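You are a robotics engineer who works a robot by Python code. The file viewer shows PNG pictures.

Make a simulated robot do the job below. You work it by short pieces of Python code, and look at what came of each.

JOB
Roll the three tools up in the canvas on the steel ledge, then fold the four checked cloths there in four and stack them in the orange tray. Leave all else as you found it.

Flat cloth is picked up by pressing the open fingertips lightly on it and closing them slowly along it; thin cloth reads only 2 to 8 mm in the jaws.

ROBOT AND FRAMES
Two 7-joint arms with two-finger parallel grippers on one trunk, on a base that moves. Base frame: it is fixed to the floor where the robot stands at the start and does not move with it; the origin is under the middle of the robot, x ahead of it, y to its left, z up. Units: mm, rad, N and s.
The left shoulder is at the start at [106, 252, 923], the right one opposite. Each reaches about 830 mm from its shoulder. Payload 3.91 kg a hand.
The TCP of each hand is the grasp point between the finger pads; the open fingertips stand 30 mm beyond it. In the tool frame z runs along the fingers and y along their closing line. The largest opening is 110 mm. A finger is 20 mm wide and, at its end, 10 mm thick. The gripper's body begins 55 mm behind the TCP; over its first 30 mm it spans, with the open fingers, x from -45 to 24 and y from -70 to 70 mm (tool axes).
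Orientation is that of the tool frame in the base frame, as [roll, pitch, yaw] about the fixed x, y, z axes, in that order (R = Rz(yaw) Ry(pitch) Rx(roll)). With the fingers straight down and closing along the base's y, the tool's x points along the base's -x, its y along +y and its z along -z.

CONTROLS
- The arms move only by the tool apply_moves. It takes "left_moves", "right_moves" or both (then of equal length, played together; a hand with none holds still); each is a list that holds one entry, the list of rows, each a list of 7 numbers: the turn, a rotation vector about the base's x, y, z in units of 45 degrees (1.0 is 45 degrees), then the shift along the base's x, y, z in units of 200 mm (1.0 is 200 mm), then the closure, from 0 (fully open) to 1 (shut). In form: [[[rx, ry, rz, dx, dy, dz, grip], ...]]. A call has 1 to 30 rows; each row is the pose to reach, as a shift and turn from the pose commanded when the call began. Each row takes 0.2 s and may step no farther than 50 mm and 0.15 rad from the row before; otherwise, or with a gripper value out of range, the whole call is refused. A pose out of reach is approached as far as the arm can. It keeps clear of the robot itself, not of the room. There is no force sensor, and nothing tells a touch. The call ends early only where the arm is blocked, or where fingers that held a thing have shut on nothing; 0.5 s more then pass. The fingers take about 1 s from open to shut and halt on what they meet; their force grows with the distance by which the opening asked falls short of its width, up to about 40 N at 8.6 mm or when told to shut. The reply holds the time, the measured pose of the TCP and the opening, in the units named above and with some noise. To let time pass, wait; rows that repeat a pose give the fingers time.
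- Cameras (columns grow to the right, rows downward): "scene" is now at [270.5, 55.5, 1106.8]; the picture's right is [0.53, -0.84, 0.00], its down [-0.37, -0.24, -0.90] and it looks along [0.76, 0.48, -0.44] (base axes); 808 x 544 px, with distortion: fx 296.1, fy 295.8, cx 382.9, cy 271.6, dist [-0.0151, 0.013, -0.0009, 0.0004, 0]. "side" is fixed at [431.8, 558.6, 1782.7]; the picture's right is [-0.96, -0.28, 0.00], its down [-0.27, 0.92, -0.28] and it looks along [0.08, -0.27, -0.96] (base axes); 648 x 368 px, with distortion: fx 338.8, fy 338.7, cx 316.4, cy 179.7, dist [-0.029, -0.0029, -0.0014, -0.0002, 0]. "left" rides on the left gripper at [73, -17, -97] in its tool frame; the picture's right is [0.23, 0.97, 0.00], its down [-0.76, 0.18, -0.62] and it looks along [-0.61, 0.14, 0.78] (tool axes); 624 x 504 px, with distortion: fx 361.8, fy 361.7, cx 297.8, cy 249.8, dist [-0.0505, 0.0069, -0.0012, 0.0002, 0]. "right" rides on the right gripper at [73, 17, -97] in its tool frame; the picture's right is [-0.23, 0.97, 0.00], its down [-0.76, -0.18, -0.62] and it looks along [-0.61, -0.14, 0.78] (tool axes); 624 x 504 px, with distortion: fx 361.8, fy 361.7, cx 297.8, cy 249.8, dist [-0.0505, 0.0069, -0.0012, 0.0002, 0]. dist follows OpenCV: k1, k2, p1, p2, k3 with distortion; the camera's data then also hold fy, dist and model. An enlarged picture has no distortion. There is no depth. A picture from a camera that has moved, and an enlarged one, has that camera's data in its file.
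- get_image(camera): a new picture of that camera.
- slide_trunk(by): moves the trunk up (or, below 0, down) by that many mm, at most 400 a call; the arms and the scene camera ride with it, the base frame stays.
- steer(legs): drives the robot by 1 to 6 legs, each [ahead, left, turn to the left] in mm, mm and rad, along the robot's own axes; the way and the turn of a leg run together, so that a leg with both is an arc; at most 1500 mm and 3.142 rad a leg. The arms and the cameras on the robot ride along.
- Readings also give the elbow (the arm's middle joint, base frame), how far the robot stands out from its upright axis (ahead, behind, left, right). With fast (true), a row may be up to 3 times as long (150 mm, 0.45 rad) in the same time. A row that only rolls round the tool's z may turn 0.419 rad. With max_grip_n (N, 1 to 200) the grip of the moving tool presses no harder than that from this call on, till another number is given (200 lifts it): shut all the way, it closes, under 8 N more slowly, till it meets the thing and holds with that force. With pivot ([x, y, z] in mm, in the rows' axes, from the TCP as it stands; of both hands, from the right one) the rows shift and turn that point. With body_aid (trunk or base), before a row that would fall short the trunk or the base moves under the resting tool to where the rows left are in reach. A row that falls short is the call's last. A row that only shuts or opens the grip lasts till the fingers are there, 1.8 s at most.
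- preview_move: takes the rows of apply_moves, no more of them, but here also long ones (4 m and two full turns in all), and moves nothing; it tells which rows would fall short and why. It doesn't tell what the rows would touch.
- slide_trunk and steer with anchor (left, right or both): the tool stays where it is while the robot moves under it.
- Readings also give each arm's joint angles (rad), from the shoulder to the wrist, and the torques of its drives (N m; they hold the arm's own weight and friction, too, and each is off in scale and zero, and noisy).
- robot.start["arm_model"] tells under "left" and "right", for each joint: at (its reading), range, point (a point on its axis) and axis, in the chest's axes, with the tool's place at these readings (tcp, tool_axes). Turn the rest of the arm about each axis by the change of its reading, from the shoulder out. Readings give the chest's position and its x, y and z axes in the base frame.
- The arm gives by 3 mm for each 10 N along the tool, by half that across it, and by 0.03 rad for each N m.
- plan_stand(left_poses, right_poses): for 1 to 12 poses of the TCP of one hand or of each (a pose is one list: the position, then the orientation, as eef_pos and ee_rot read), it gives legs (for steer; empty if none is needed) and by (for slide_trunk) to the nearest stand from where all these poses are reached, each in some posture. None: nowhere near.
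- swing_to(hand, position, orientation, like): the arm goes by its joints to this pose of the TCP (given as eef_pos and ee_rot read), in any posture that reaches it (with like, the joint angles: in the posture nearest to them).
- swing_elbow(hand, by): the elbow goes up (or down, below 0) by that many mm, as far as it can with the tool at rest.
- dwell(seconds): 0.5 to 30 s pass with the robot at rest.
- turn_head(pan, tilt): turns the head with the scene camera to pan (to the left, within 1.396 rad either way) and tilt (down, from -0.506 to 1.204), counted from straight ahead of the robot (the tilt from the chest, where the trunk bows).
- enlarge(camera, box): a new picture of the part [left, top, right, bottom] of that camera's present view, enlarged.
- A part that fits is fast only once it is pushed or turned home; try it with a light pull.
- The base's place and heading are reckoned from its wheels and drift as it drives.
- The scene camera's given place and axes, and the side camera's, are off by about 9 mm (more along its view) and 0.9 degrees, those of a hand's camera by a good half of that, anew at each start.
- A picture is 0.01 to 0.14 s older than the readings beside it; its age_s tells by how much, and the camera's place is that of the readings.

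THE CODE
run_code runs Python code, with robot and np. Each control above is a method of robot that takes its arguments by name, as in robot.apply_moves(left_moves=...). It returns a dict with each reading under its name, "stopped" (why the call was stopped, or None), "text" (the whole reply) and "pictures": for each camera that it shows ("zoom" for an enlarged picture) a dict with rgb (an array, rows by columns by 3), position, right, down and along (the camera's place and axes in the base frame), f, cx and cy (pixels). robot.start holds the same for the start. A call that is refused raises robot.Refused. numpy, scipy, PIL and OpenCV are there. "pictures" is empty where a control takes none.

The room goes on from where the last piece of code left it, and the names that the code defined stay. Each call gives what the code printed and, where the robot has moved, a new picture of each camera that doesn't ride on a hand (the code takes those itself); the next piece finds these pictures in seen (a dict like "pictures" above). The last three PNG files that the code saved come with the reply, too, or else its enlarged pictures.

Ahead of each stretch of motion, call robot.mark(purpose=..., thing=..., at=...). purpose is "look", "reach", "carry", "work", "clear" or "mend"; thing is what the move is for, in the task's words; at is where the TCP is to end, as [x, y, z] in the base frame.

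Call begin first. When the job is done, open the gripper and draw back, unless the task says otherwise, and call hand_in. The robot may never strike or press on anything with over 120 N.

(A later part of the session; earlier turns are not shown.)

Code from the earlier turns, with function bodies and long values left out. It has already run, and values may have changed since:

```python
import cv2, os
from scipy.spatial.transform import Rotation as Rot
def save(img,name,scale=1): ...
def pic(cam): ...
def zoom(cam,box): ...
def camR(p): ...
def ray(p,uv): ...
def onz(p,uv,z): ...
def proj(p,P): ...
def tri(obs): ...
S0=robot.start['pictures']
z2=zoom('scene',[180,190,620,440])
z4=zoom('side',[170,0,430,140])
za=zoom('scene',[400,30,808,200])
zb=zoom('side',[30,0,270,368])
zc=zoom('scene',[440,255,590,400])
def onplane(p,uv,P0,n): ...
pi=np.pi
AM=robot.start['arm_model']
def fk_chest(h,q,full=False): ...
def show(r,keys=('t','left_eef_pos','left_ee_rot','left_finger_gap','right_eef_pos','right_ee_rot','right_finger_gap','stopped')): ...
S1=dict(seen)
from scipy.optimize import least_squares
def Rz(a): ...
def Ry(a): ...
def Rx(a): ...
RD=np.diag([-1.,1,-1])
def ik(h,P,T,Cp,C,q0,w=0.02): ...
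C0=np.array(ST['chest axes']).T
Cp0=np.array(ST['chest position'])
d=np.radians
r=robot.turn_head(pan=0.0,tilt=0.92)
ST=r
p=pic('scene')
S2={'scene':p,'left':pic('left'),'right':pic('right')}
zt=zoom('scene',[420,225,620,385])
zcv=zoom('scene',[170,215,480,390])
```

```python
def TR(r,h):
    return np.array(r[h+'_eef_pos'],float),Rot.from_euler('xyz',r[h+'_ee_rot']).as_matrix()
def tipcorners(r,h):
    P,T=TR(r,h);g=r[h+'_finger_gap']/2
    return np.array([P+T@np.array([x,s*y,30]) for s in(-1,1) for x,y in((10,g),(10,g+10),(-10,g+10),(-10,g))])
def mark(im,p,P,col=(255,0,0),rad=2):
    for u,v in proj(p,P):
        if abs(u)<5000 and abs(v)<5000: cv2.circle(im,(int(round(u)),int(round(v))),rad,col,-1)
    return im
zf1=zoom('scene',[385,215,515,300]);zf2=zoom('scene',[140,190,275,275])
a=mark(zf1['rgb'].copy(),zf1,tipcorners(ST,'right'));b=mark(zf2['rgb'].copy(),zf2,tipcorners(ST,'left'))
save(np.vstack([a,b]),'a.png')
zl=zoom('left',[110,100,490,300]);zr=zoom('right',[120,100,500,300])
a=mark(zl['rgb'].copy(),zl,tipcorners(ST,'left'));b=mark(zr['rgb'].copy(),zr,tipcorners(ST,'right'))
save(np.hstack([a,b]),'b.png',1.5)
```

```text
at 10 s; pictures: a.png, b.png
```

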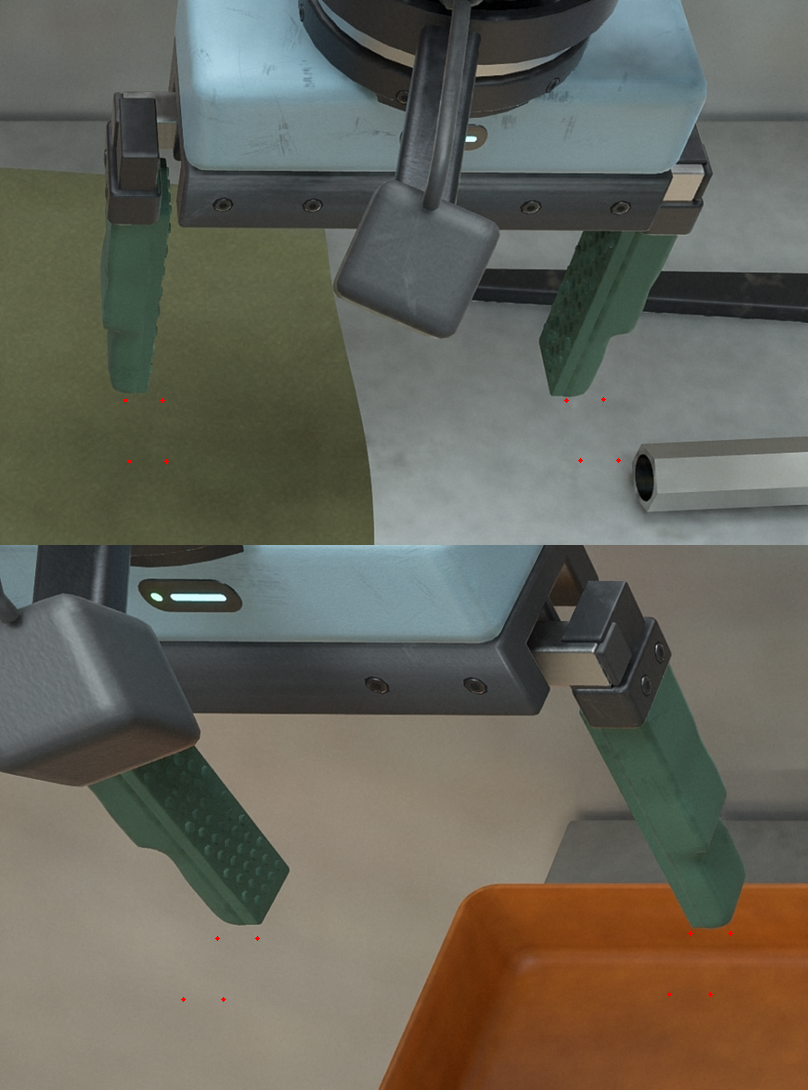

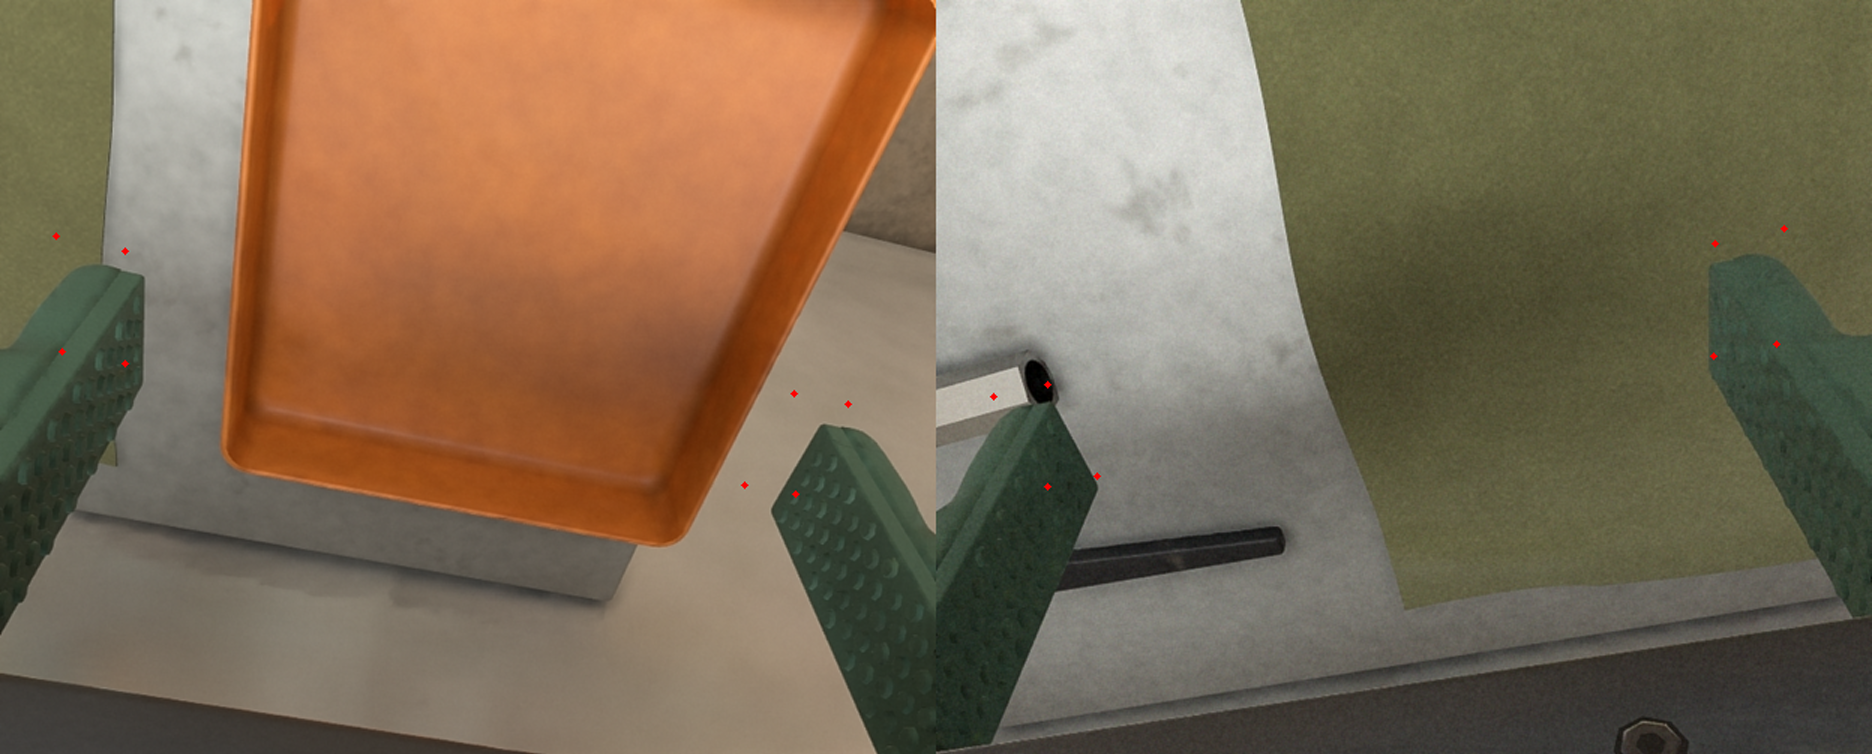

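```python
# observations: (camname, picture, stand, landmark, uv)
OBS=[];FIX={}
def ob(cam,p,stand,name,uv): OBS.append((cam,{k:v for k,v in p.items() if k!='rgb'},stand,name,np.array(uv,float)))
def tip(r,h,x,s):
    P,T=TR(r,h);return P+T@np.array([x,s*r[h+'_finger_gap']/2,30])
for h in('left','right'):
    for x in(10,-10):
        for s in(1,-1): FIX[f'{h}{x}{s}']=tip(ST,h,x,s)
ob('scene',zf1,1,'right10-1',(551,395));ob('scene',zf1,1,'right-10-1',(540,344));ob('scene',zf1,1,'right101',(147,391))
ob('scene',zf2,1,'left101',(261,379));ob('scene',zf2,1,'left-101',(289,325));ob('scene',zf2,1,'left10-1',(694,381))
for n,uv in [('left10-1',(144,276)),('left-10-1',(142,385)),('left101',(823,424)),('left-101',(771,511)),('cFL',(117,465)),('lFL',(607,600))]: ob('left',zl,1,n,np.array(uv)/1.5)
for n,uv in [('right10-1',(1052,401)),('right-10-1',(1098,488)),('right101',(1709,266)),('right-101',(1710,374)),('cFR',(1406,609)),('hexL',(1039,381)),('blkL',(1283,540))]: ob('right',zr,1,n,(np.array(uv)-[936,0])/1.5)
ob('right',S2['right'],1,'hexR',(665-624,237))
for n,uv in [('cNR',(165,465)),('lFR',(437,29)),('hexL',(297,222)),('lNR',(628,495)),('hexR',(487,214)),('blkR',(442,125)),('bluL',(343,448)),('bluR',(555,434))]: ob('scene',zt,1,n,uv)
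for n,uv in [('cNL',(372,422)),('cNR',(729,426)),('cFL',(423,114)),('lFL',(172,91)),('lNL',(24,454))]: ob('scene',zcv,1,n,uv)
for n,uv in [('cNR',(404,306)),('cNL',(189,228)),('cFR',(506,180)),('lNL',(33,190)),('lNR',(742,450)),('lFR',(730,213))]: ob('scene',z2,0,n,uv)
for n,uv in [('blkL',(230,80)),('blkR',(574,164)),('hexL',(301,174)),('hexR',(578,237)),('bluL',(207,354)),('bluR',(549,455)),('cFR',(188,35))]: ob('scene',zc,0,n,uv)
for n,uv in [('lNR',(697,173)),('lNL',(578,654)),('lFL',(333,592)),('lFR',(497,133)),('cNR',(652,311)),('cNL',(609,471)),('cFL',(416,421)),('cFR',(472,267))]: ob('side',zb,0,n,np.array(uv)/2)
for n,uv in [('hexL',(226,291)),('blkL',(144,318)),('blkR',(189,200)),('bluL',(338,319)),('bluR',(353,236))]: ob('side',z4,0,n,uv)
for n,uv in [('cNR',(247,203)),('bluR',(30,187)),('hexL',(153,297))]: ob('left',S0['left'],0,n,uv)
for n,uv in [('bluR',(447,251)),('bluL',(585,213))]: ob('right',S0['right'],0,n,uv)
CAMS=['scene','left','right','side']
def corr(p,dc,od=None):
    q=dict(p);R=camR(p);pos=np.array(p['position'],float)+R@dc[:3];R=R@Rot.from_rotvec(dc[3:]).as_matrix()
    if od is not None:
        M=Rz(od[2]);pos=M@(pos-[700,350,0])+[700+od[0],350+od[1],0];R=M@R
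    q['position']=pos;q['right'],q['down'],q['along']=R.T
    return q
def bundle():
    names=sorted({o[3] for o in OBS if o[3] not in FIX})
    x0=np.r_[np.zeros(24+3+1),np.ravel([onz(*[(o[1],o[4]) for o in OBS if o[3]==n][0],828)[0] for n in names])];x0[27]=825
    def f(x):
        L=dict(zip(names,x[28:].reshape(-1,3)));L.update(FIX);e=[]
        for cam,p,st,n,uv in OBS:
            i=CAMS.index(cam);q=corr(p,x[6*i:6*i+6],x[24:27] if st==0 else None)
            dist=np.linalg.norm(L[n]-q['position']);sg=1.5 if not(n in FIX and cam!='scene') else 0.4
            if n in FIX and cam=='scene': sg=2.5
            e+=list((proj(q,L[n])[0]-uv)/p['f']*dist/sg)
        for i,c in enumerate(CAMS):
            k=1 if c in('scene','side') else .55
            e+=list(x[6*i:6*i+3]/(6*k))+list(x[6*i+3:6*i+6]/(0.011*k))
        e+=[x[24]/8,x[25]/8,x[26]/.01]
        for n in names:
            if n[0]=='l': e.append((L[n][2]-x[27])/1)
            if n[0]=='c': e.append((L[n][2]-x[27]-1.5)/1)
        return np.array(e)
    s=least_squares(f,x0,x_scale='jac',loss='soft_l1')
    return s,dict(zip(names,s.x[28:].reshape(-1,3))),f
s,LM,f=bundle()
DC={c:s.x[6*i:6*i+6] for i,c in enumerate(CAMS)}
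for c in CAMS: print(c,DC[c][:3],np.degrees(DC[c][3:]))
print('odo',s.x[24:26],np.degrees(s.x[26]),'ledge z',s.x[27],'sd',np.sqrt(np.linalg.inv(s.jac.T@s.jac)[27,27]))
for n in LM: print(n,LM[n])
e=f(s.x)
for i,o in enumerate(OBS):
    if np.abs(e[2*i:2*i+2]).max()>1.3: print(o[0],o[2],o[3],e[2*i:2*i+2])
```

```text
scene [  5.01   9.14 -17.95] [-0.93 -0.24 -0.42]
left [-5.83 -5.21  2.94] [-0.16  0.72 -0.26]
right [ 0.05 -2.12 -1.92] [ 0.22  0.   -0.11]
side [-0.77  0.62  6.68] [-0.31  0.02  0.02]
odo [-4.42 -6.39] 0.12701614121823576 ledge z 798.1533833278013 sd 2.276820497792658
blkL [831.82 182.89 803.4 ]
blkR [833.54   5.74 806.62]
bluL [594.68 114.42 807.87]
bluR [609.75  -4.3  809.55]
cFL [869.86 485.58 799.87]
cFR [881.57 226.96 799.79]
cNL [568.26 473.06 800.21]
cNR [582.44 213.18 799.73]
hexL [742.88 118.8  808.98]
hexR [755.78  -1.29 812.48]
lFL [885.81 740.93 798.06]
lFR [934.29 -18.32 798.43]
lNL [530.24 718.84 797.22]
lNR [582.67 -41.6  797.71]
left 1 left-10-1 [-0.01  1.52]
scene 0 cNL [0.08 1.34]
scene 0 cFR [ 2.71 -0.53]
scene 0 lFR [-1.19  1.7 ]
side 0 cNR [ 0.7  -1.59]
at 10 s; pictures: none, as the robot has not moved
```

```python
from scipy.spatial.transform import Slerp
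CMD={h:list(TR(ST,h))+[109.9] for h in('left','right')}
def g2c(mm): return float(np.clip(1-mm/110.,0,1))
def path(h,wps,v=42,w=0.13,blend=25,ease=True,n=None):
    """wps: list of (pos,R,opening) ; None keeps previous. returns list of (P,R,g) rows with rounded corners"""
    K=[tuple(CMD[h])]
    for p_,R_,g_ in wps:
        a=K[-1];K.append((a[0] if p_ is None else np.array(p_,float),a[1] if R_ is None else R_,a[2] if g_ is None else g_))
    L=[max(np.linalg.norm(b[0]-a[0])/v,Rot.from_matrix(b[1]@a[1].T).magnitude()/w,1e-3) for a,b in zip(K,K[1:])]
    s=np.r_[0,np.cumsum(L)];tot=s[-1]
    sl=Slerp(s,Rot.from_matrix([k[1] for k in K]));PP=np.array([k[0] for k in K]);G=np.array([k[2] for k in K],float)
    if n is None: n=max(1,int(np.ceil(tot+(1.2 if ease else 0))))
    t=np.arange(1,n+1)/n
    if ease and n>2:
        sp=np.ones(n);sp[0]=.55;sp[-1]=.4
        if n>5: sp[-2]=.8
        t=np.cumsum(sp)/sp.sum()
    out=[]
    for u in np.clip(t*tot,0,tot):
        b=min(blend/v,u,tot-u);us=np.linspace(u-b,u+b,9)
        P=np.array([np.interp(us,s,PP[:,i]).mean() for i in range(3)])
        out.append((P,sl(u).as_matrix(),float(np.interp(u,s,G))))
    return out
def torows(h,tr):
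    P0,R0,_=CMD[h]
    return [[*(Rot.from_matrix(R@R0.T).as_rotvec()/(pi/4)).tolist(),*((P-P0)/200).tolist(),g2c(g)] for P,R,g in tr]
def pad(tr,n): return tr+[tr[-1]]*(n-len(tr))
def prev(left=None,right=None):
    n=max(len(left or []),len(right or []));kw={}
    for h,tr in(('left',left),('right',right)):
        if tr:
            tr=pad(tr,n)
            if n>30: tr=[tr[i] for i in np.linspace(0,n-1,30).round().astype(int)]
            kw[h+'_moves']=[torows(h,tr)]
    r=robot.preview_move(**kw);print('PREVIEW',r['text']);return r
LOG=[]
def run(left=None,right=None,quiet=False,**opt):
    global ST
    n=max(len(left or []),len(right or []))
    T={h:pad(tr,n) for h,tr in(('left',left),('right',right)) if tr}
    for i in range(0,n,30):
        kw={h+'_moves':[torows(h,tr[i:i+30])] for h,tr in T.items()}
        r=robot.apply_moves(**kw,**opt);ST=r
        for h,tr in T.items(): CMD[h]=list(tr[i:i+30][-1])
        LOG.append({k:v for k,v in r.items() if k!='pictures'})
        if r['stopped']:
            print('STOPPED',r['stopped'],r['text'])
            for h in T: CMD[h][0],CMD[h][1]=TR(r,h)
            break
    if not quiet: rep(list(T))
    return r
def rep(hs=('left','right')):
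    for h in hs:
        P,R=TR(ST,h)
        print(f"t={ST['t']} {h} pos",P,'err',P-CMD[h][0],'rot err',np.degrees(Rot.from_matrix(R@CMD[h][1].T).as_rotvec()).round(1),'gap',ST[h+'_finger_gap'],'q',np.array(ST[h+'_joint angles']),'elbow',ST[h+'_elbow'],'F',force(h))
def force(h):
    C=np.array(ST['chest axes']).T;P,T,pts,axs=fk_chest(h,ST[h+'_joint angles'],True)
    J=np.cross(axs,P-pts)/1000@C.T
    return np.linalg.lstsq(J[:4],np.array(ST[h+'_joint torques'])[:4],rcond=None)[0].round(1)
def cp(cam,p=None):
    if p is None: p=pic(cam)
    return corr(p,DC[cam])
def cz(cam,box): return corr(zoom(cam,box),DC[cam])
YAW=np.radians(3.7)
def RH(tilt=0,lean=0,yaw=None,h='right'):
    # closing along ledge depth; tilt>0: fingers point to the wall; lean>0: wrist outward
    s=1 if h=='right' else -1
    return Rz(YAW if yaw is None else yaw)@Ry(-d(tilt))@Rx(s*d(lean))@Rz(-s*pi/2)@RD
tr=path('right',[([742,62,905],RH(0,0,0.107),55)])
prev(right=tr)
robot.mark(purpose='reach',thing='the hex tool',at=[742,62,905])
r=run(right=tr)
S3=pic('right');save(S3['rgb'],'a.png',2)
```

```text
PREVIEW every row is in reach
t=13.3 right pos [741.8  61.9 904.7] err [-0.2 -0.1 -0.3] rot err [ 0.1  0.2 -0.2] gap 53.9 q [ 2.03  0.87 -1.96  1.72 -1.56  1.25 -0.78] elbow [538.0, -148.0, 1192.0] F [ 2.4  0.5 32.3]
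at 13 s; pictures: scene, side, a.png
```

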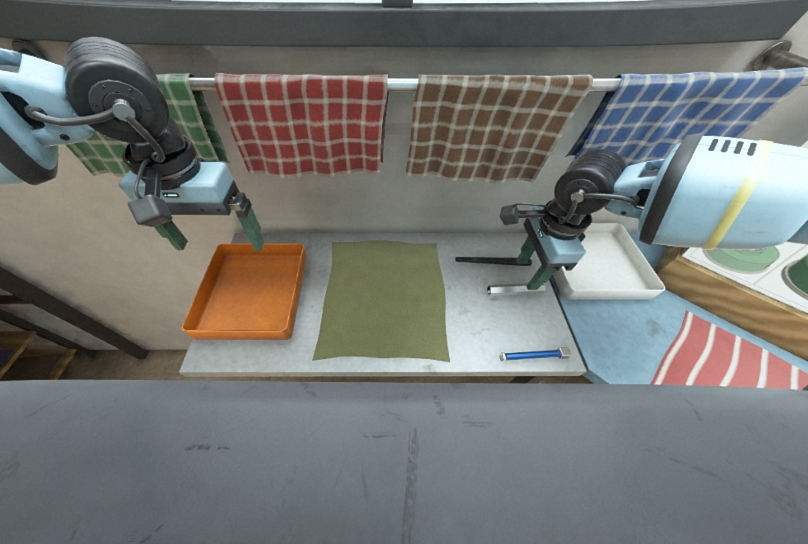

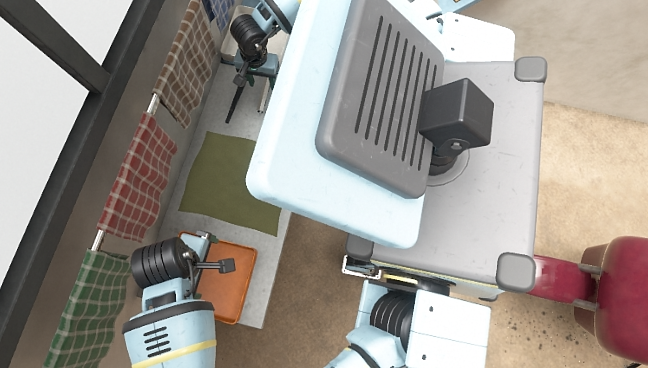

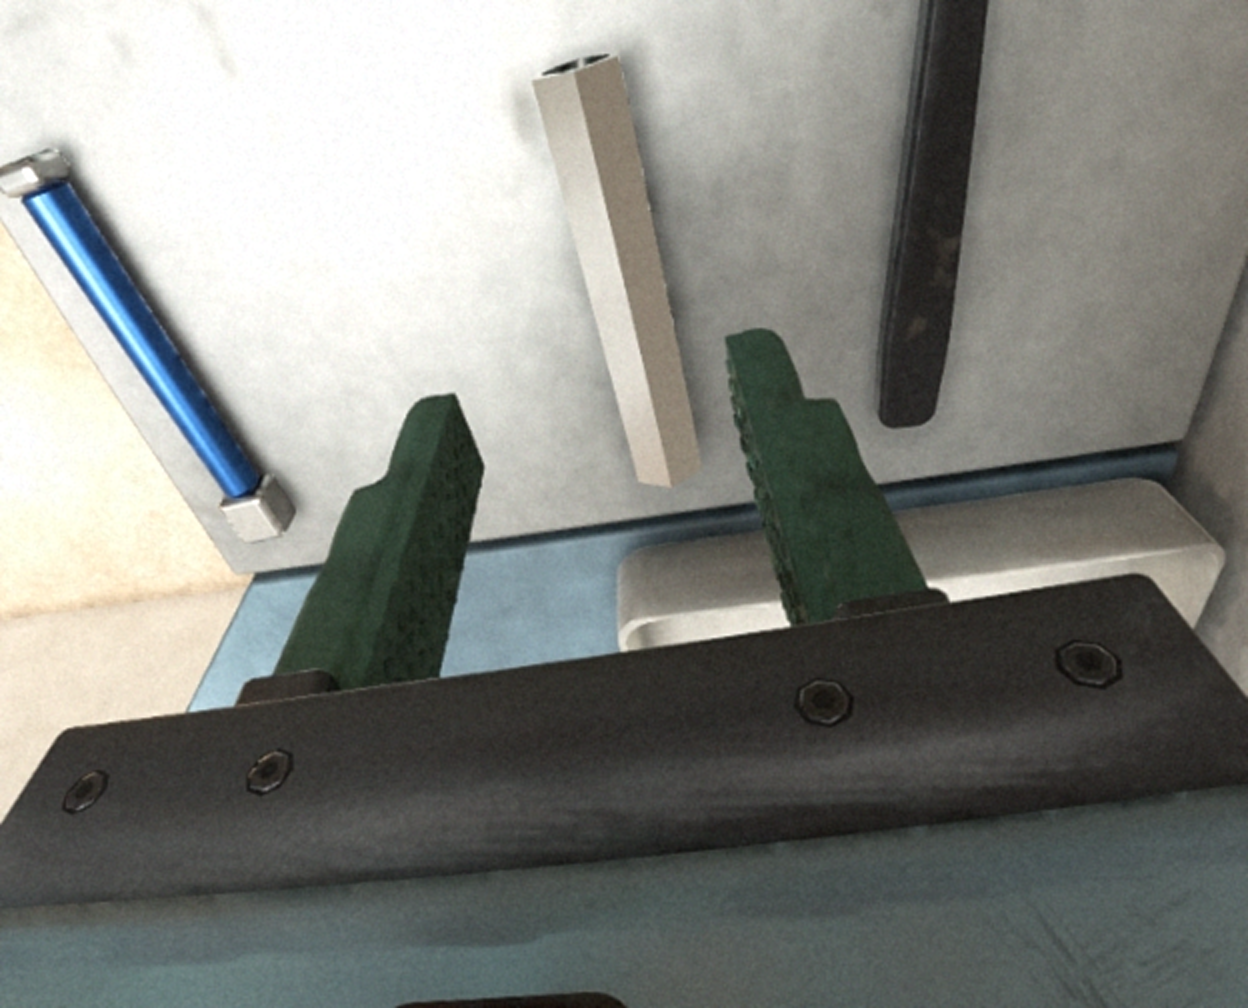

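```python
for x in(10,-10):
    for s_ in(1,-1): FIX[f'r3{x}{s_}']=tip(ST,'right',x,s_)
for n,uv in [('r310-1',(455,394)),('r3-10-1',(484,467)),('r3101',(727,338)),('hexL',(577,65)),('lFR',(1183,440)),('lNR',(236,574)),('blkR',(907,424)),('bluR',(258,510)),('bluL',(35,174))]: ob('right',S3,1,n,np.array(uv)/2)
zf3=zoom('scene',[490,200,600,310]);save(mark(mark(zf3['rgb'].copy(),corr(zf3,DC['scene']),tipcorners(ST,'right')),zf3,tipcorners(ST,'right'),(0,0,255)),'a.png')
s,LM,f=bundle()
def fitrep():
    global DC
    DC={c:s.x[6*i:6*i+6] for i,c in enumerate(CAMS)}
    for c in CAMS: print(c,DC[c][:3],np.degrees(DC[c][3:]))
    print('odo',s.x[24:26],np.degrees(s.x[26]),'ledge z',s.x[27],'sd',np.sqrt(np.linalg.inv(s.jac.T@s.jac)[27,27]))
    for n in LM: print(n,LM[n])
    e=f(s.x)
    for i,o in enumerate(OBS):
        if np.abs(e[2*i:2*i+2]).max()>1.3: print(o[0],o[2],o[3],e[2*i:2*i+2])
fitrep()
print(tri([(corr(S3,DC['right']),(577/2,65/2)),(corr(zr,DC['right']),((1039-936)/1.5,381/1.5))]))
```

```text
scene [  4.3    9.99 -19.09] [-0.85 -0.11 -0.42]
left [-5.82 -5.33  2.96] [-0.2   0.71 -0.23]
right [ 0.8  -2.4  -2.34] [ 0.13 -0.37 -0.15]
side [-0.63  1.37  4.37] [-0.29 -0.06  0.09]
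odo [-5.61 -8.04] 0.18246280956104757 ledge z 796.9885711211051 sd 1.743119799537272
blkL [833.17 180.87 802.27]
blkR [835.05   2.85 805.34]
bluL [595.77 111.85 805.1 ]
bluR [610.66  -7.19 807.05]
cFL [871.2  485.12 798.68]
cFR [883.18 225.14 798.67]
cNL [568.38 472.61 799.05]
cNR [582.49 211.79 798.47]
hexL [743.82 116.38 807.5 ]
hexR [755.74  -4.14 812.17]
lFL [887.29 741.33 796.85]
lFR [936.25 -21.04 797.19]
lNL [530.3  718.97 796.07]
lNR [582.04 -44.16 796.75]
left 1 left-10-1 [-0.03  1.58]
left 1 left101 [ 0.35 -1.3 ]
right 1 right-10-1 [2.27 1.14]
scene 0 cFR [ 2.6  -0.41]
scene 0 lFR [-1.87  1.8 ]
side 0 lNR [1.81 0.41]
side 0 cNR [ 0.82 -1.38]
right 1 r3101 [-4.63 -0.75]
(array([743.96, 115.81, 805.57]), [0.4777678040396805, 0.47776780403962044])
at 13 s; pictures: a.png
```

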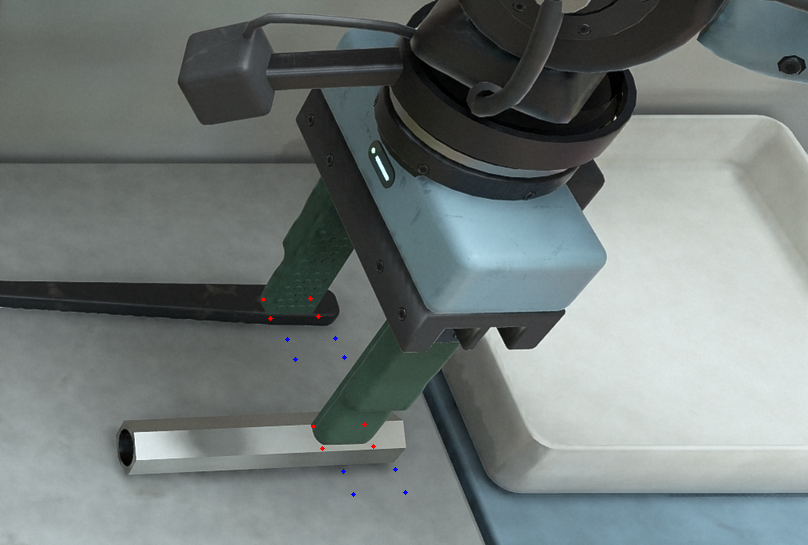

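```python
ZL=797.
CO=np.array([575.5,342.2,0]);CY=d(2.8)
def CV(u,v,z): return CO+Rz(CY)@np.array([u,v,0])+[0,0,z]
Rg=RH(0,0,d(5.6))
tr=path('right',[([749.8,56,880],Rg,44),([749.8,56,ZL+33.5],Rg,38)],v=30,blend=10)
robot.mark(purpose='reach',thing='the hex tool',at=[749.8,56,ZL+33.5])
r=run(right=tr)
r=run(right=[(CMD['right'][0],CMD['right'][1],0.)],max_grip_n=25)
save(pic('right')['rgb'],'a.png')
```

```text
t=14.5 right pos [750.1  55.8 830.4] err [ 0.3 -0.2 -0.1] rot err [ 0.1  0.  -0. ] gap 38.9 q [ 1.88  0.82 -1.97  1.6  -1.63  1.12 -0.81] elbow [548.1, -135.1, 1156.0] F [-0.4 -2.3 35.2]
t=15.4 right pos [750.2  55.9 830.5] err [ 0.4 -0.1  0. ] rot err [ 0.1 -0.1 -0. ] gap 23.5 q [ 1.88  0.82 -1.97  1.6  -1.64  1.12 -0.81] elbow [548.1, -135.1, 1156.0] F [-2.2 -2.9 37.9]
at 15 s; pictures: scene, side, a.png
```

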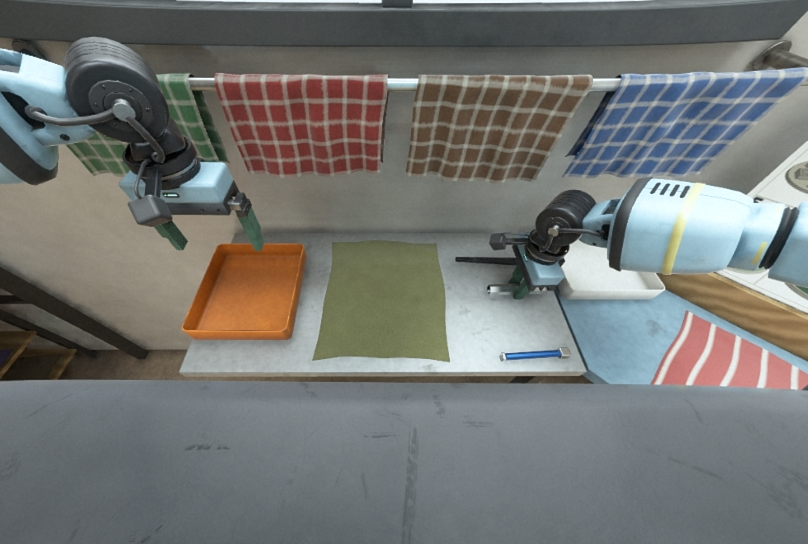

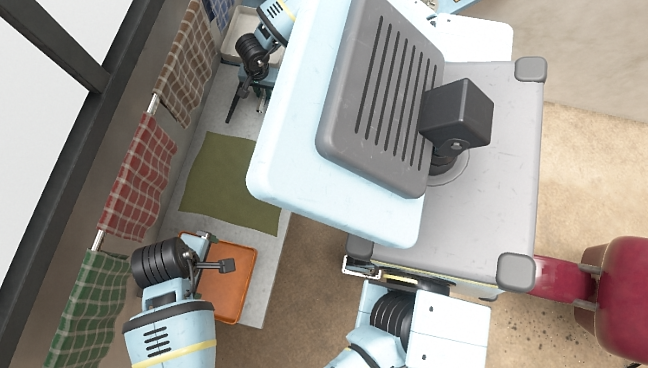

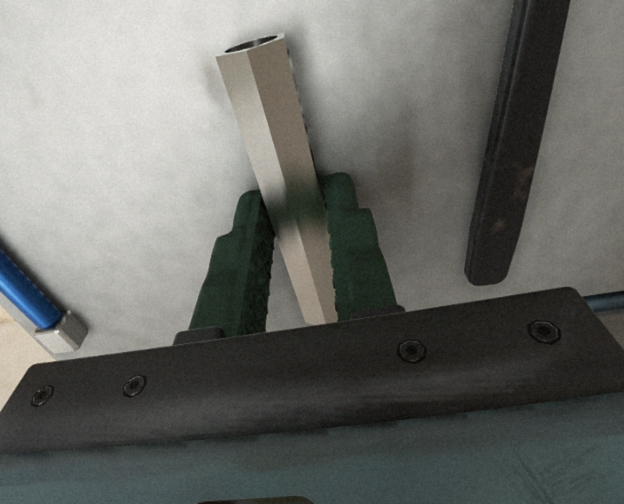

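```python
Rp=RH(0,0,CY)
tgt=CV(92,0,ZL+36.5)
tr=path('right',[([745,70,875],None,None),(CV(95,-12,875),Rp,None),(tgt,Rp,None)],v=40,blend=25)
prev(right=tr)
robot.mark(purpose='carry',thing='the hex tool',at=tgt.tolist())
r=run(right=tr)
save(pic('right')['rgb'],'a.png')
z=cz('scene',[300,260,470,380]);save(z['rgb'],'b.png')
```

```text
PREVIEW every row is in reach
t=18.1 right pos [667.  347.3 833.7] err [-0.39  0.61  0.2 ] rot err [0.3 0.1 0.3] gap 23.5 q [ 1.84  0.17 -1.93  1.58 -1.68  1.19 -0.12] elbow [620.0, 63.9, 1139.9] F [ 1.3 -7.4 43.5]
at 18 s; pictures: scene, side, a.png, b.png
```

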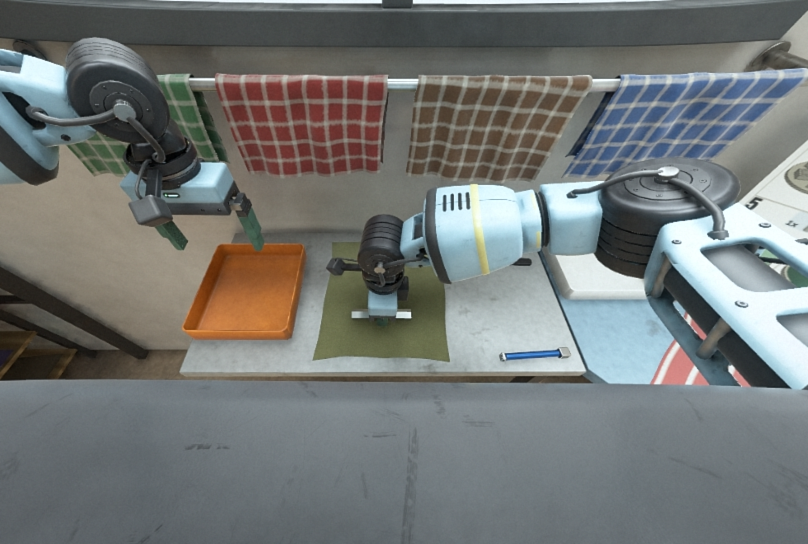

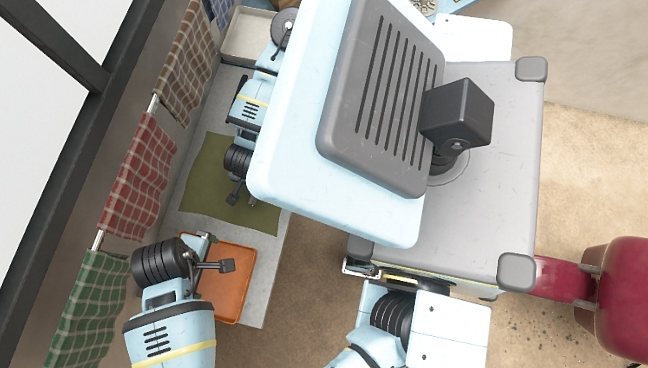

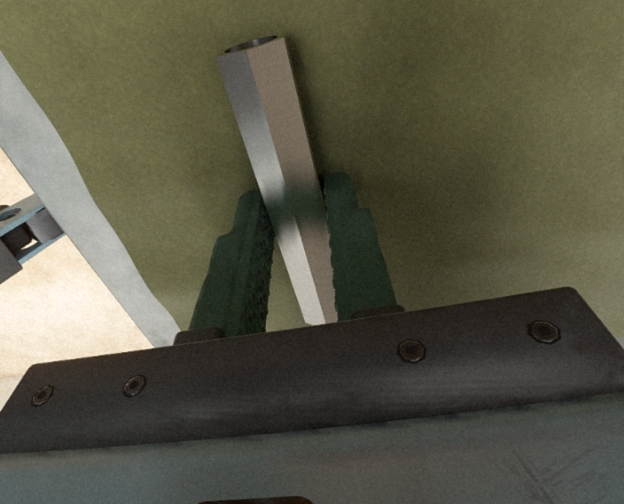

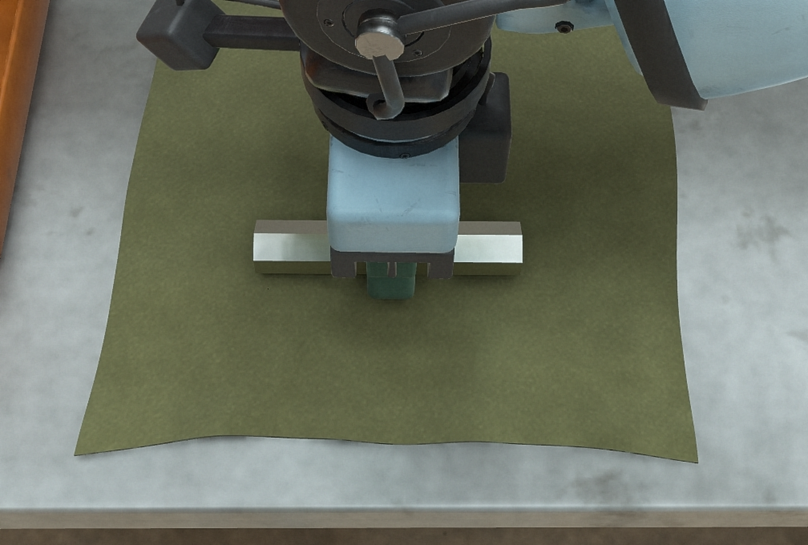

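```python
ODO0=s.x[24:27].copy()
zA=cz('scene',[200,55,420,200]);zB=cz('scene',[390,55,640,200])
save(zA['rgb'],'a.png');save(zB['rgb'],'b.png')
zS=corr(zoom('side',[40,0,230,368]),DC['side'],ODO0)
zS2=corr(zoom('side',[85,100,195,260]),DC['side'],ODO0)
save(zS2['rgb'],'c.png',2)
```

```text
at 18 s; pictures: a.png, b.png, c.png
```

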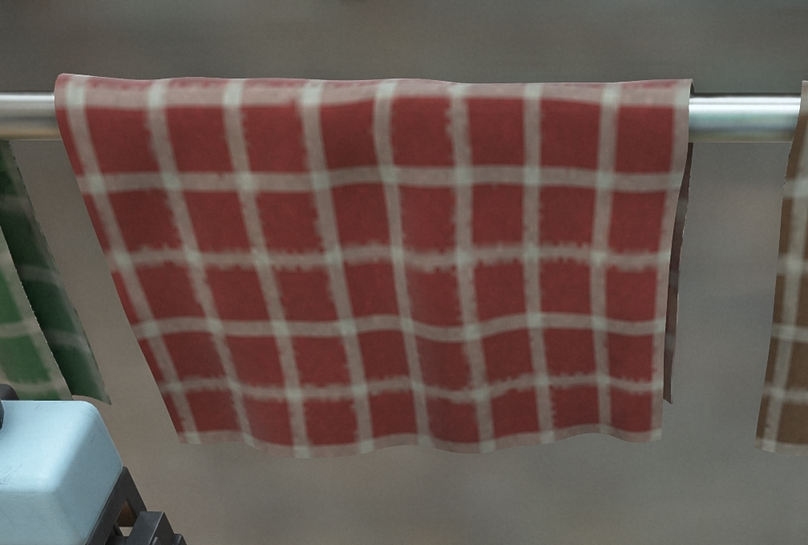

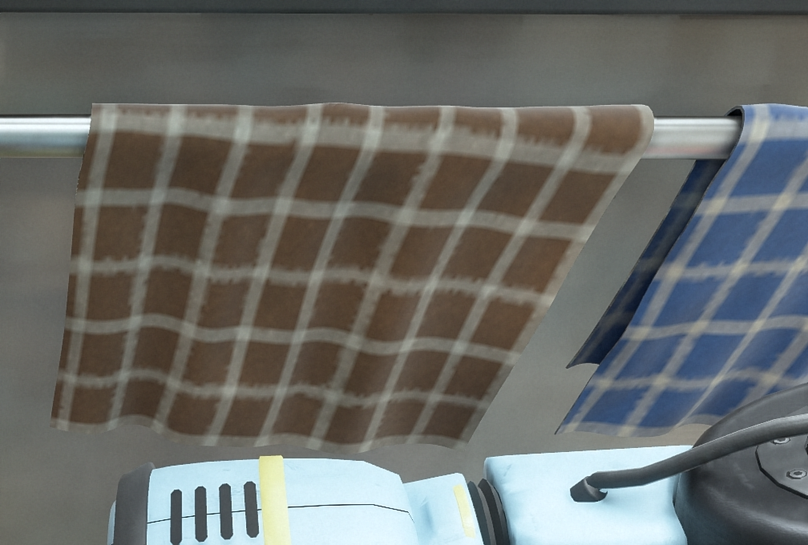

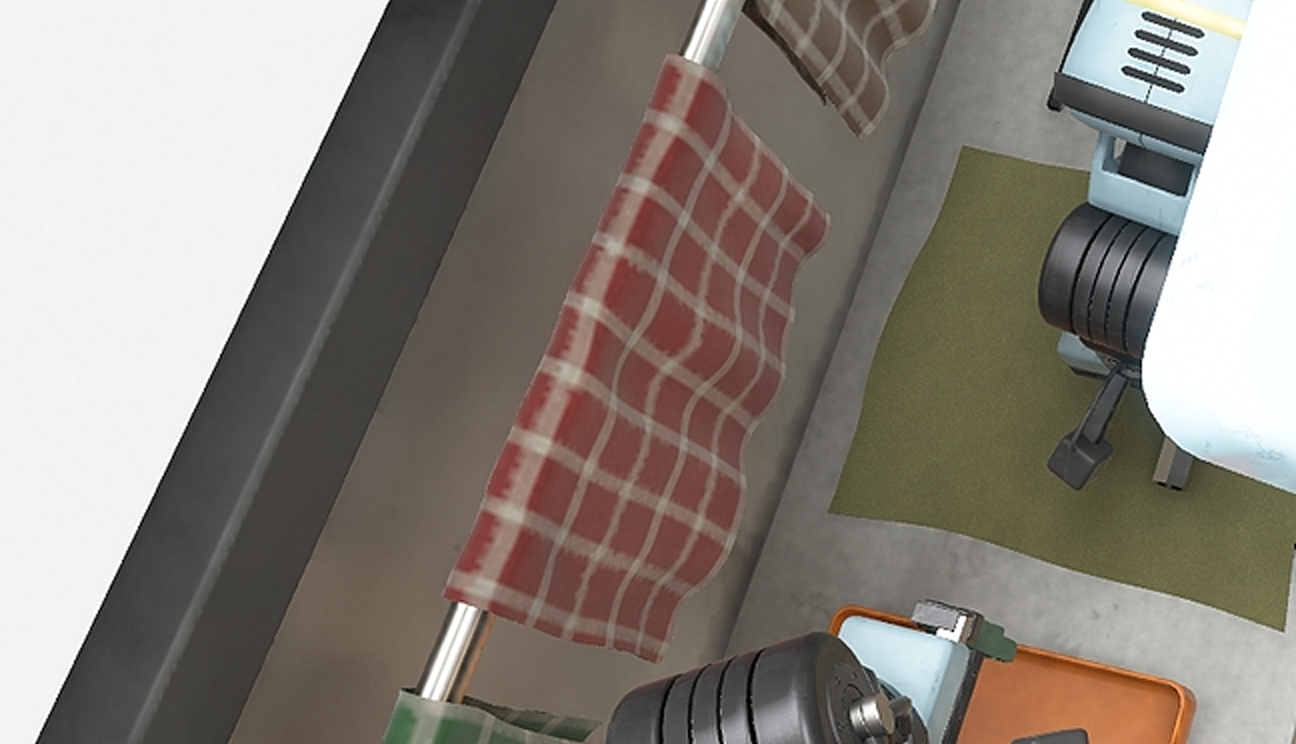

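```python
za_c=corr(za,DC['scene'],ODO0)
print('red low R',tri([(zA,(661,440)),(zS2,(829/2,217/2))]))
print('red low L',tri([(zA,(179,443)),(zS2,(661/2,663/2))]))
print('brown low L',tri([(zB,(51,430)),(zS2,(862/2,138/2)),(za_c,(38,338))]))
print('brown low R',tri([(zB,(467,445)),(za_c,(288,372))]))
print('brown back low L',tri([(zS2,(826/2,104/2)),(zB,(62,395))]))
print('rail at red R',tri([(zA,(692,120)),(zS2,(702/2,62/2))]))
print('rail at red L',tri([(zA,(58,117)),(zS2,(468/2,606/2))]))
print('blue low L',tri([(zB,(555,434)),(za_c,(354,364))]),'back',tri([(zB,(567,367)),(za_c,(365,328))]))
Cn=np.array(ST['chest axes']).T;Cpn=np.array(ST['chest position'])
q=np.array(ST['right_joint angles'])
for tilt,lean in[(10,30),(12,35),(10,40)]:
    T=RH(tilt,lean,d(0.6));P=np.array([834,82,803])-T[:,2]*27
    q,e1,e2,pts=ik('right',P,T,Cpn,Cn,q);print(tilt,lean,q,e1,'elbow',pts[3],'wrist',pts[5])
zk=cz('right',[380,0,560,250]) if False else None
print(onz(corr(S3,DC['right']),np.array([(922,0),(987,0),(880,400),(937,400),(897,200),(965,200)])/2,805))
print(onz(corr(zr,DC['right']),(np.array([(1282,528),(1282,553)])-[936,0])/1.5,803))
```

```text
red low R (array([ 822.77,  360.29, 1039.72]), [0.11856379720087293, 0.1185637972007953])
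red low L (array([ 811.21,  591.58, 1035.72]), [0.7294077284320726, 0.7294077284319823])
brown low L (array([ 822.92,  314.53, 1038.58]), [2.6540830027047733, 1.309844650196902, 1.5964270806106813])
brown low R (array([ 835.62,   86.55, 1026.97]), [0.7559097358420945, 0.7559097358421031])
brown back low L (array([ 845.05,  306.93, 1044.37]), [3.242569805486854, 3.2425698054868786])
rail at red R (array([ 828.34,  346.89, 1177.45]), [1.6114571535964424, 1.6114571535964144])
rail at red L (array([ 817.16,  586.62, 1176.91]), [2.711960867568013, 2.7119608675680715])
blue low L (array([ 836.94,   42.05, 1036.13]), [0.31322961527505055, 0.3132296152750502]) back (array([ 859.78,   41.71, 1061.42]), [0.16714649788290384, 0.16714649788268543])
10 30 [ 1.54  0.82 -1.5   1.22 -1.26  0.92 -1.39] 0.030279984212676993 elbow [ 530.56 -133.91 1087.37] wrist [802.42 -26.74 988.08]
12 35 [ 1.48  0.83 -1.44  1.2  -1.17  0.9  -1.51] 0.0035482322685193085 elbow [ 522.54 -138.15 1077.45] wrist [798.29 -42.81 976.85]
10 40 [ 1.44  0.8  -1.38  1.1  -1.06  0.98 -1.63] 0.006340295446528933 elbow [ 524.25 -131.01 1067.68] wrist [806.53 -57.73 966.69]
[[824.1  119.4  805.  ]
 [839.09 117.88 805.  ]
 [825.43  12.64 805.  ]
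 [843.49  10.57 805.  ]
 [823.35  74.33 805.  ]
 [841.46  72.39 805.  ]]
[[825.83 183.15 803.  ]
 [838.9  179.96 803.  ]]
at 18 s; pictures: none, as the robot has not moved
```

```python
def lowtip(R,g):
    # offset from TCP to the middle of the fingertips' lowest edge, and lowest z of the fingertips
    c=np.array([[x,y,30] for x in(-10,10) for y in(-g/2-10,g/2+10)])@R.T
    return c[:,2].min()
Rb=RH(2,42,d(0.6))
pc=np.array([832.7,84,0])-Rb@np.array([-8,0,28]);pc[2]=ZL+1.2-lowtip(Rb,30)
print(pc)
robot.mark(purpose='clear',thing='the hex tool',at=CV(92,0,880).tolist())
P0=CMD['right'][0]
r=run(right=[(P0,CMD['right'][1],32.)],quiet=True)
robot.mark(purpose='reach',thing='the black tool',at=pc.tolist())
tr=path('right',[(P0+[0,-3,48],None,32),([745,130,868],RH(2,36,d(1.5)),32),(pc+[-25,0,21],Rb,32),(pc+[0,0,17],Rb,32)],v=42,blend=18)
prev(right=tr)
r=run(right=tr)
S4=cp('right');save(S4['rgb'],'a.png',2)
```

```text
[831.92  71.2  828.04]
PREVIEW every row is in reach
t=21.2 right pos [831.8  71.7 844.7] err [-0.12  0.5  -0.34] rot err [0.1 0.2 0.3] gap 31.6 q [ 1.55  0.75 -1.49  1.   -0.93  1.12 -1.59] elbow [543.9, -116.9, 1085.0] F [ 2.7 -5.  31. ]
at 21 s; pictures: scene, side, a.png
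```

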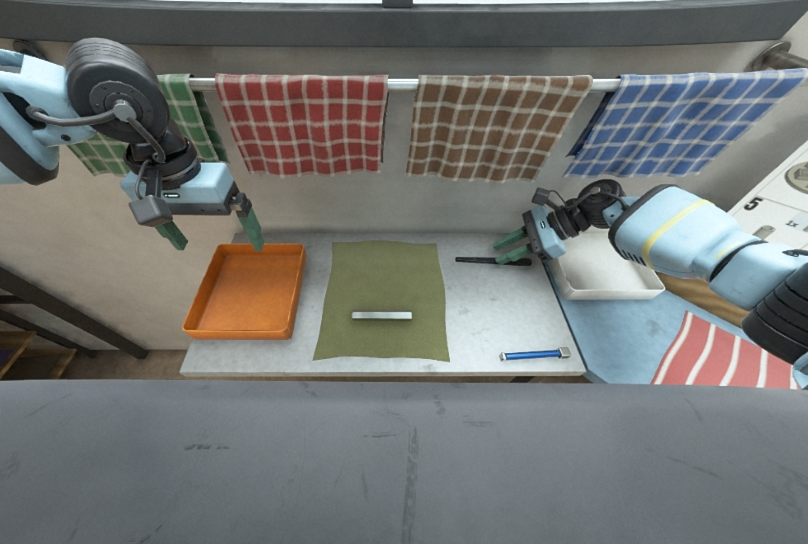

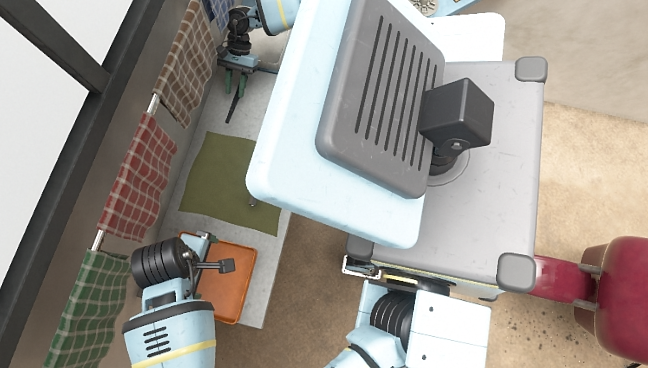

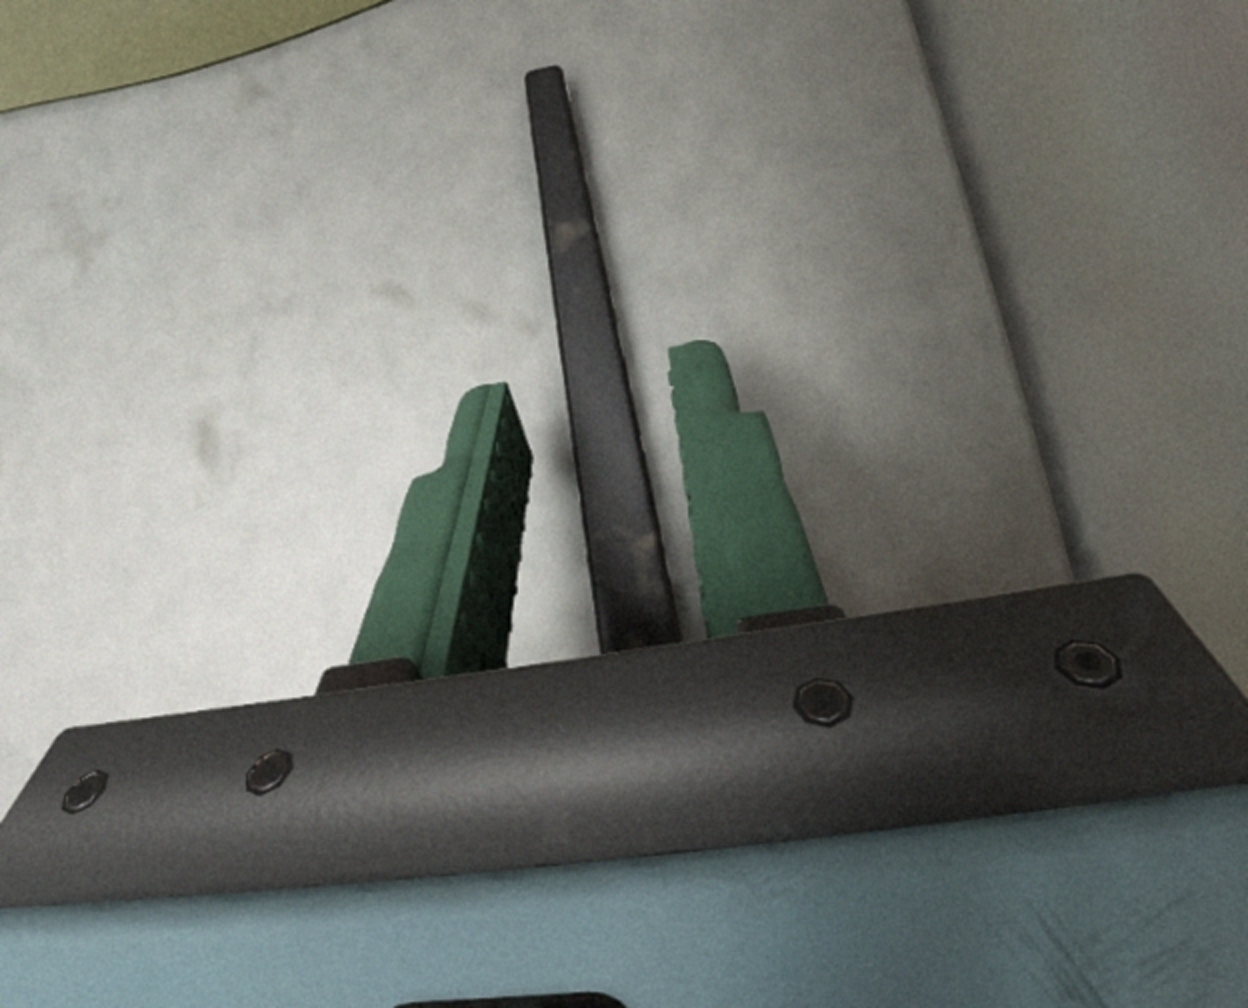

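```python
print(tri([(S4,(544/2,70/2)),(corr(zr,DC['right']),((1281-936)/1.5,540/1.5))]))
print(onz(S4,np.array([(566,400),(634,400)])/2,805))
r=run(right=path('right',[(pc,Rb,28)],v=12))
r=run(right=[(CMD['right'][0],CMD['right'][1],0.)],max_grip_n=35)
save(pic('right')['rgb'],'a.png')
z=cz('scene',[440,200,580,300]);save(z['rgb'],'b.png')
z=cz('scene',[300,260,470,380]);save(z['rgb'],'c.png')
```

```text
(array([831.23, 181.3 , 803.59]), [0.2324418425046565, 0.23244184250476424])
[[824.53  98.56 805.  ]
 [840.1   95.76 805.  ]]
t=22.1 right pos [831.7  71.6 827.7] err [-0.22  0.4  -0.34] rot err [0.1 0.2 0.2] gap 28.7 q [ 1.52  0.73 -1.48  0.95 -0.93  1.11 -1.63] elbow [545.1, -110.0, 1076.0] F [ 4.2 -3.8 30.1]
t=23.1 right pos [832.1  71.6 828.1] err [0.18 0.4  0.06] rot err [ 0.2 -0.3  0.2] gap 15.9 q [ 1.52  0.73 -1.48  0.96 -0.93  1.1  -1.63] elbow [544.1, -111.1, 1076.0] F [ 2.2 -3.8 30.8]
at 23 s; pictures: scene, side, a.png, b.png, c.png
```

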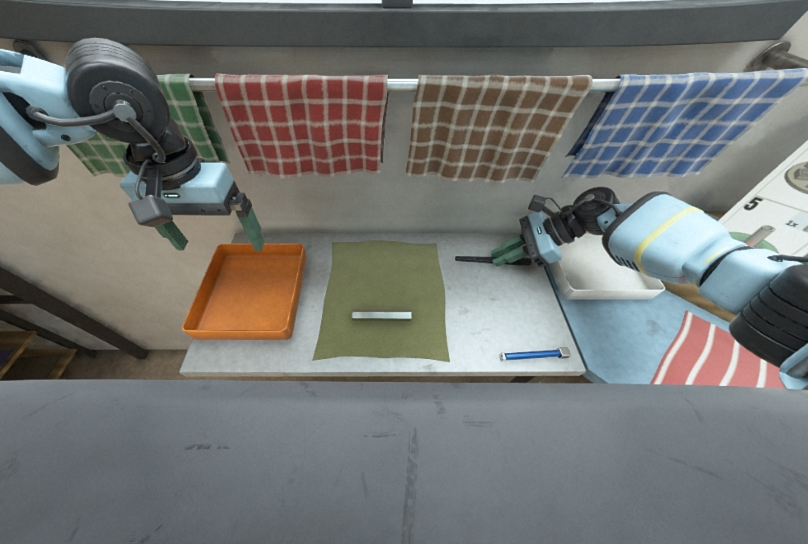

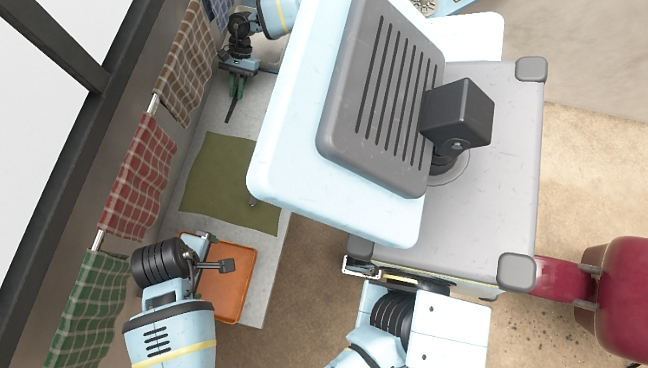

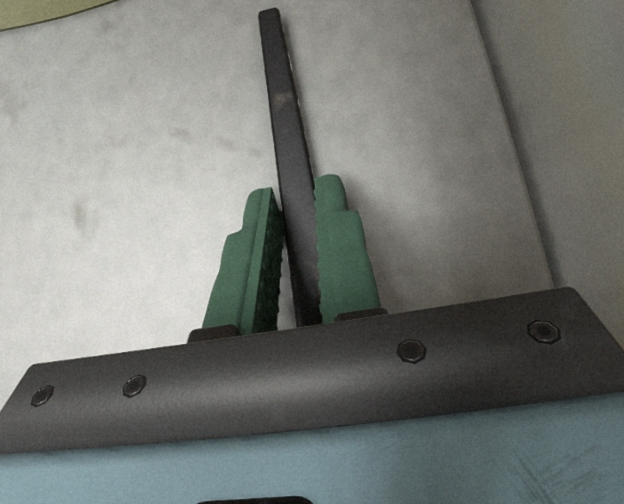

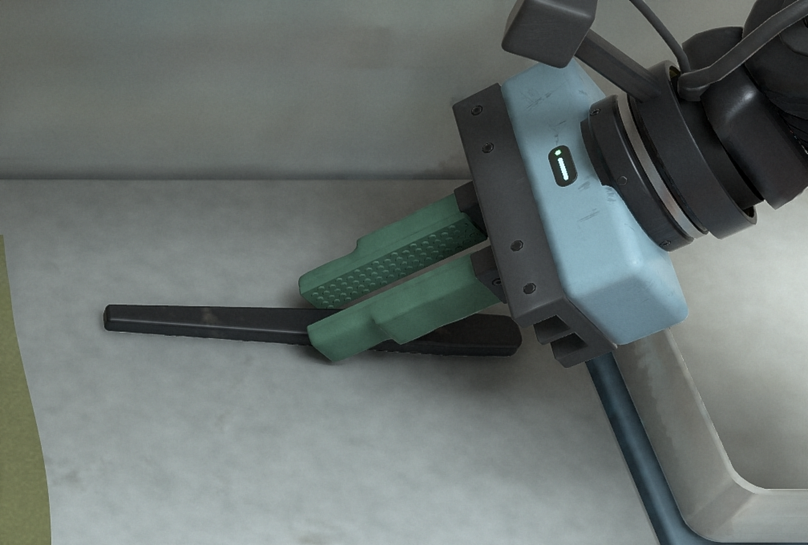

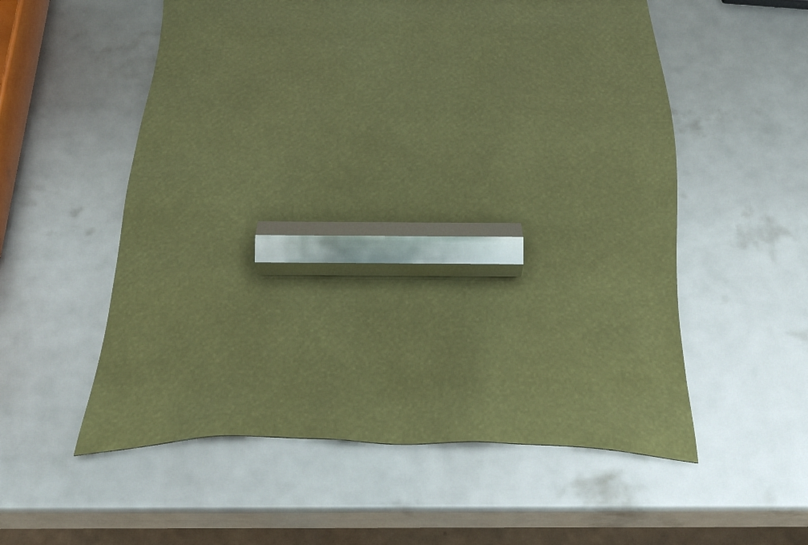

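```python
Rb2=RH(2,42,CY)
tgt=CV(127,-8,0)-Rb2@np.array([-8,0,28]);tgt[2]=pc[2]+3.5
tr=path('right',[(pc+[-4,0,18],None,None),(pc+[-75,70,34],Rb2,None),(tgt+[4,-10,32],Rb2,None),(tgt,Rb2,None)],v=36,blend=16)
prev(right=tr)
robot.mark(purpose='carry',thing='the black tool',at=tgt.tolist())
r=run(right=tr)
save(pic('right')['rgb'],'a.png')
z=cz('scene',[300,250,470,370]);save(z['rgb'],'b.png')
```

```text
PREVIEW every row is in reach
t=25.7 right pos [702.4 327.8 831.3] err [-0.05  0.21 -0.24] rot err [ 0.2 -0.3 -0. ] gap 15.9 q [ 1.63  0.55 -1.79  1.63 -1.43  0.56 -0.72] elbow [579.0, -58.1, 1087.0] F [ 3.9 -5.  32.1]
at 26 s; pictures: scene, side, a.png, b.png
```

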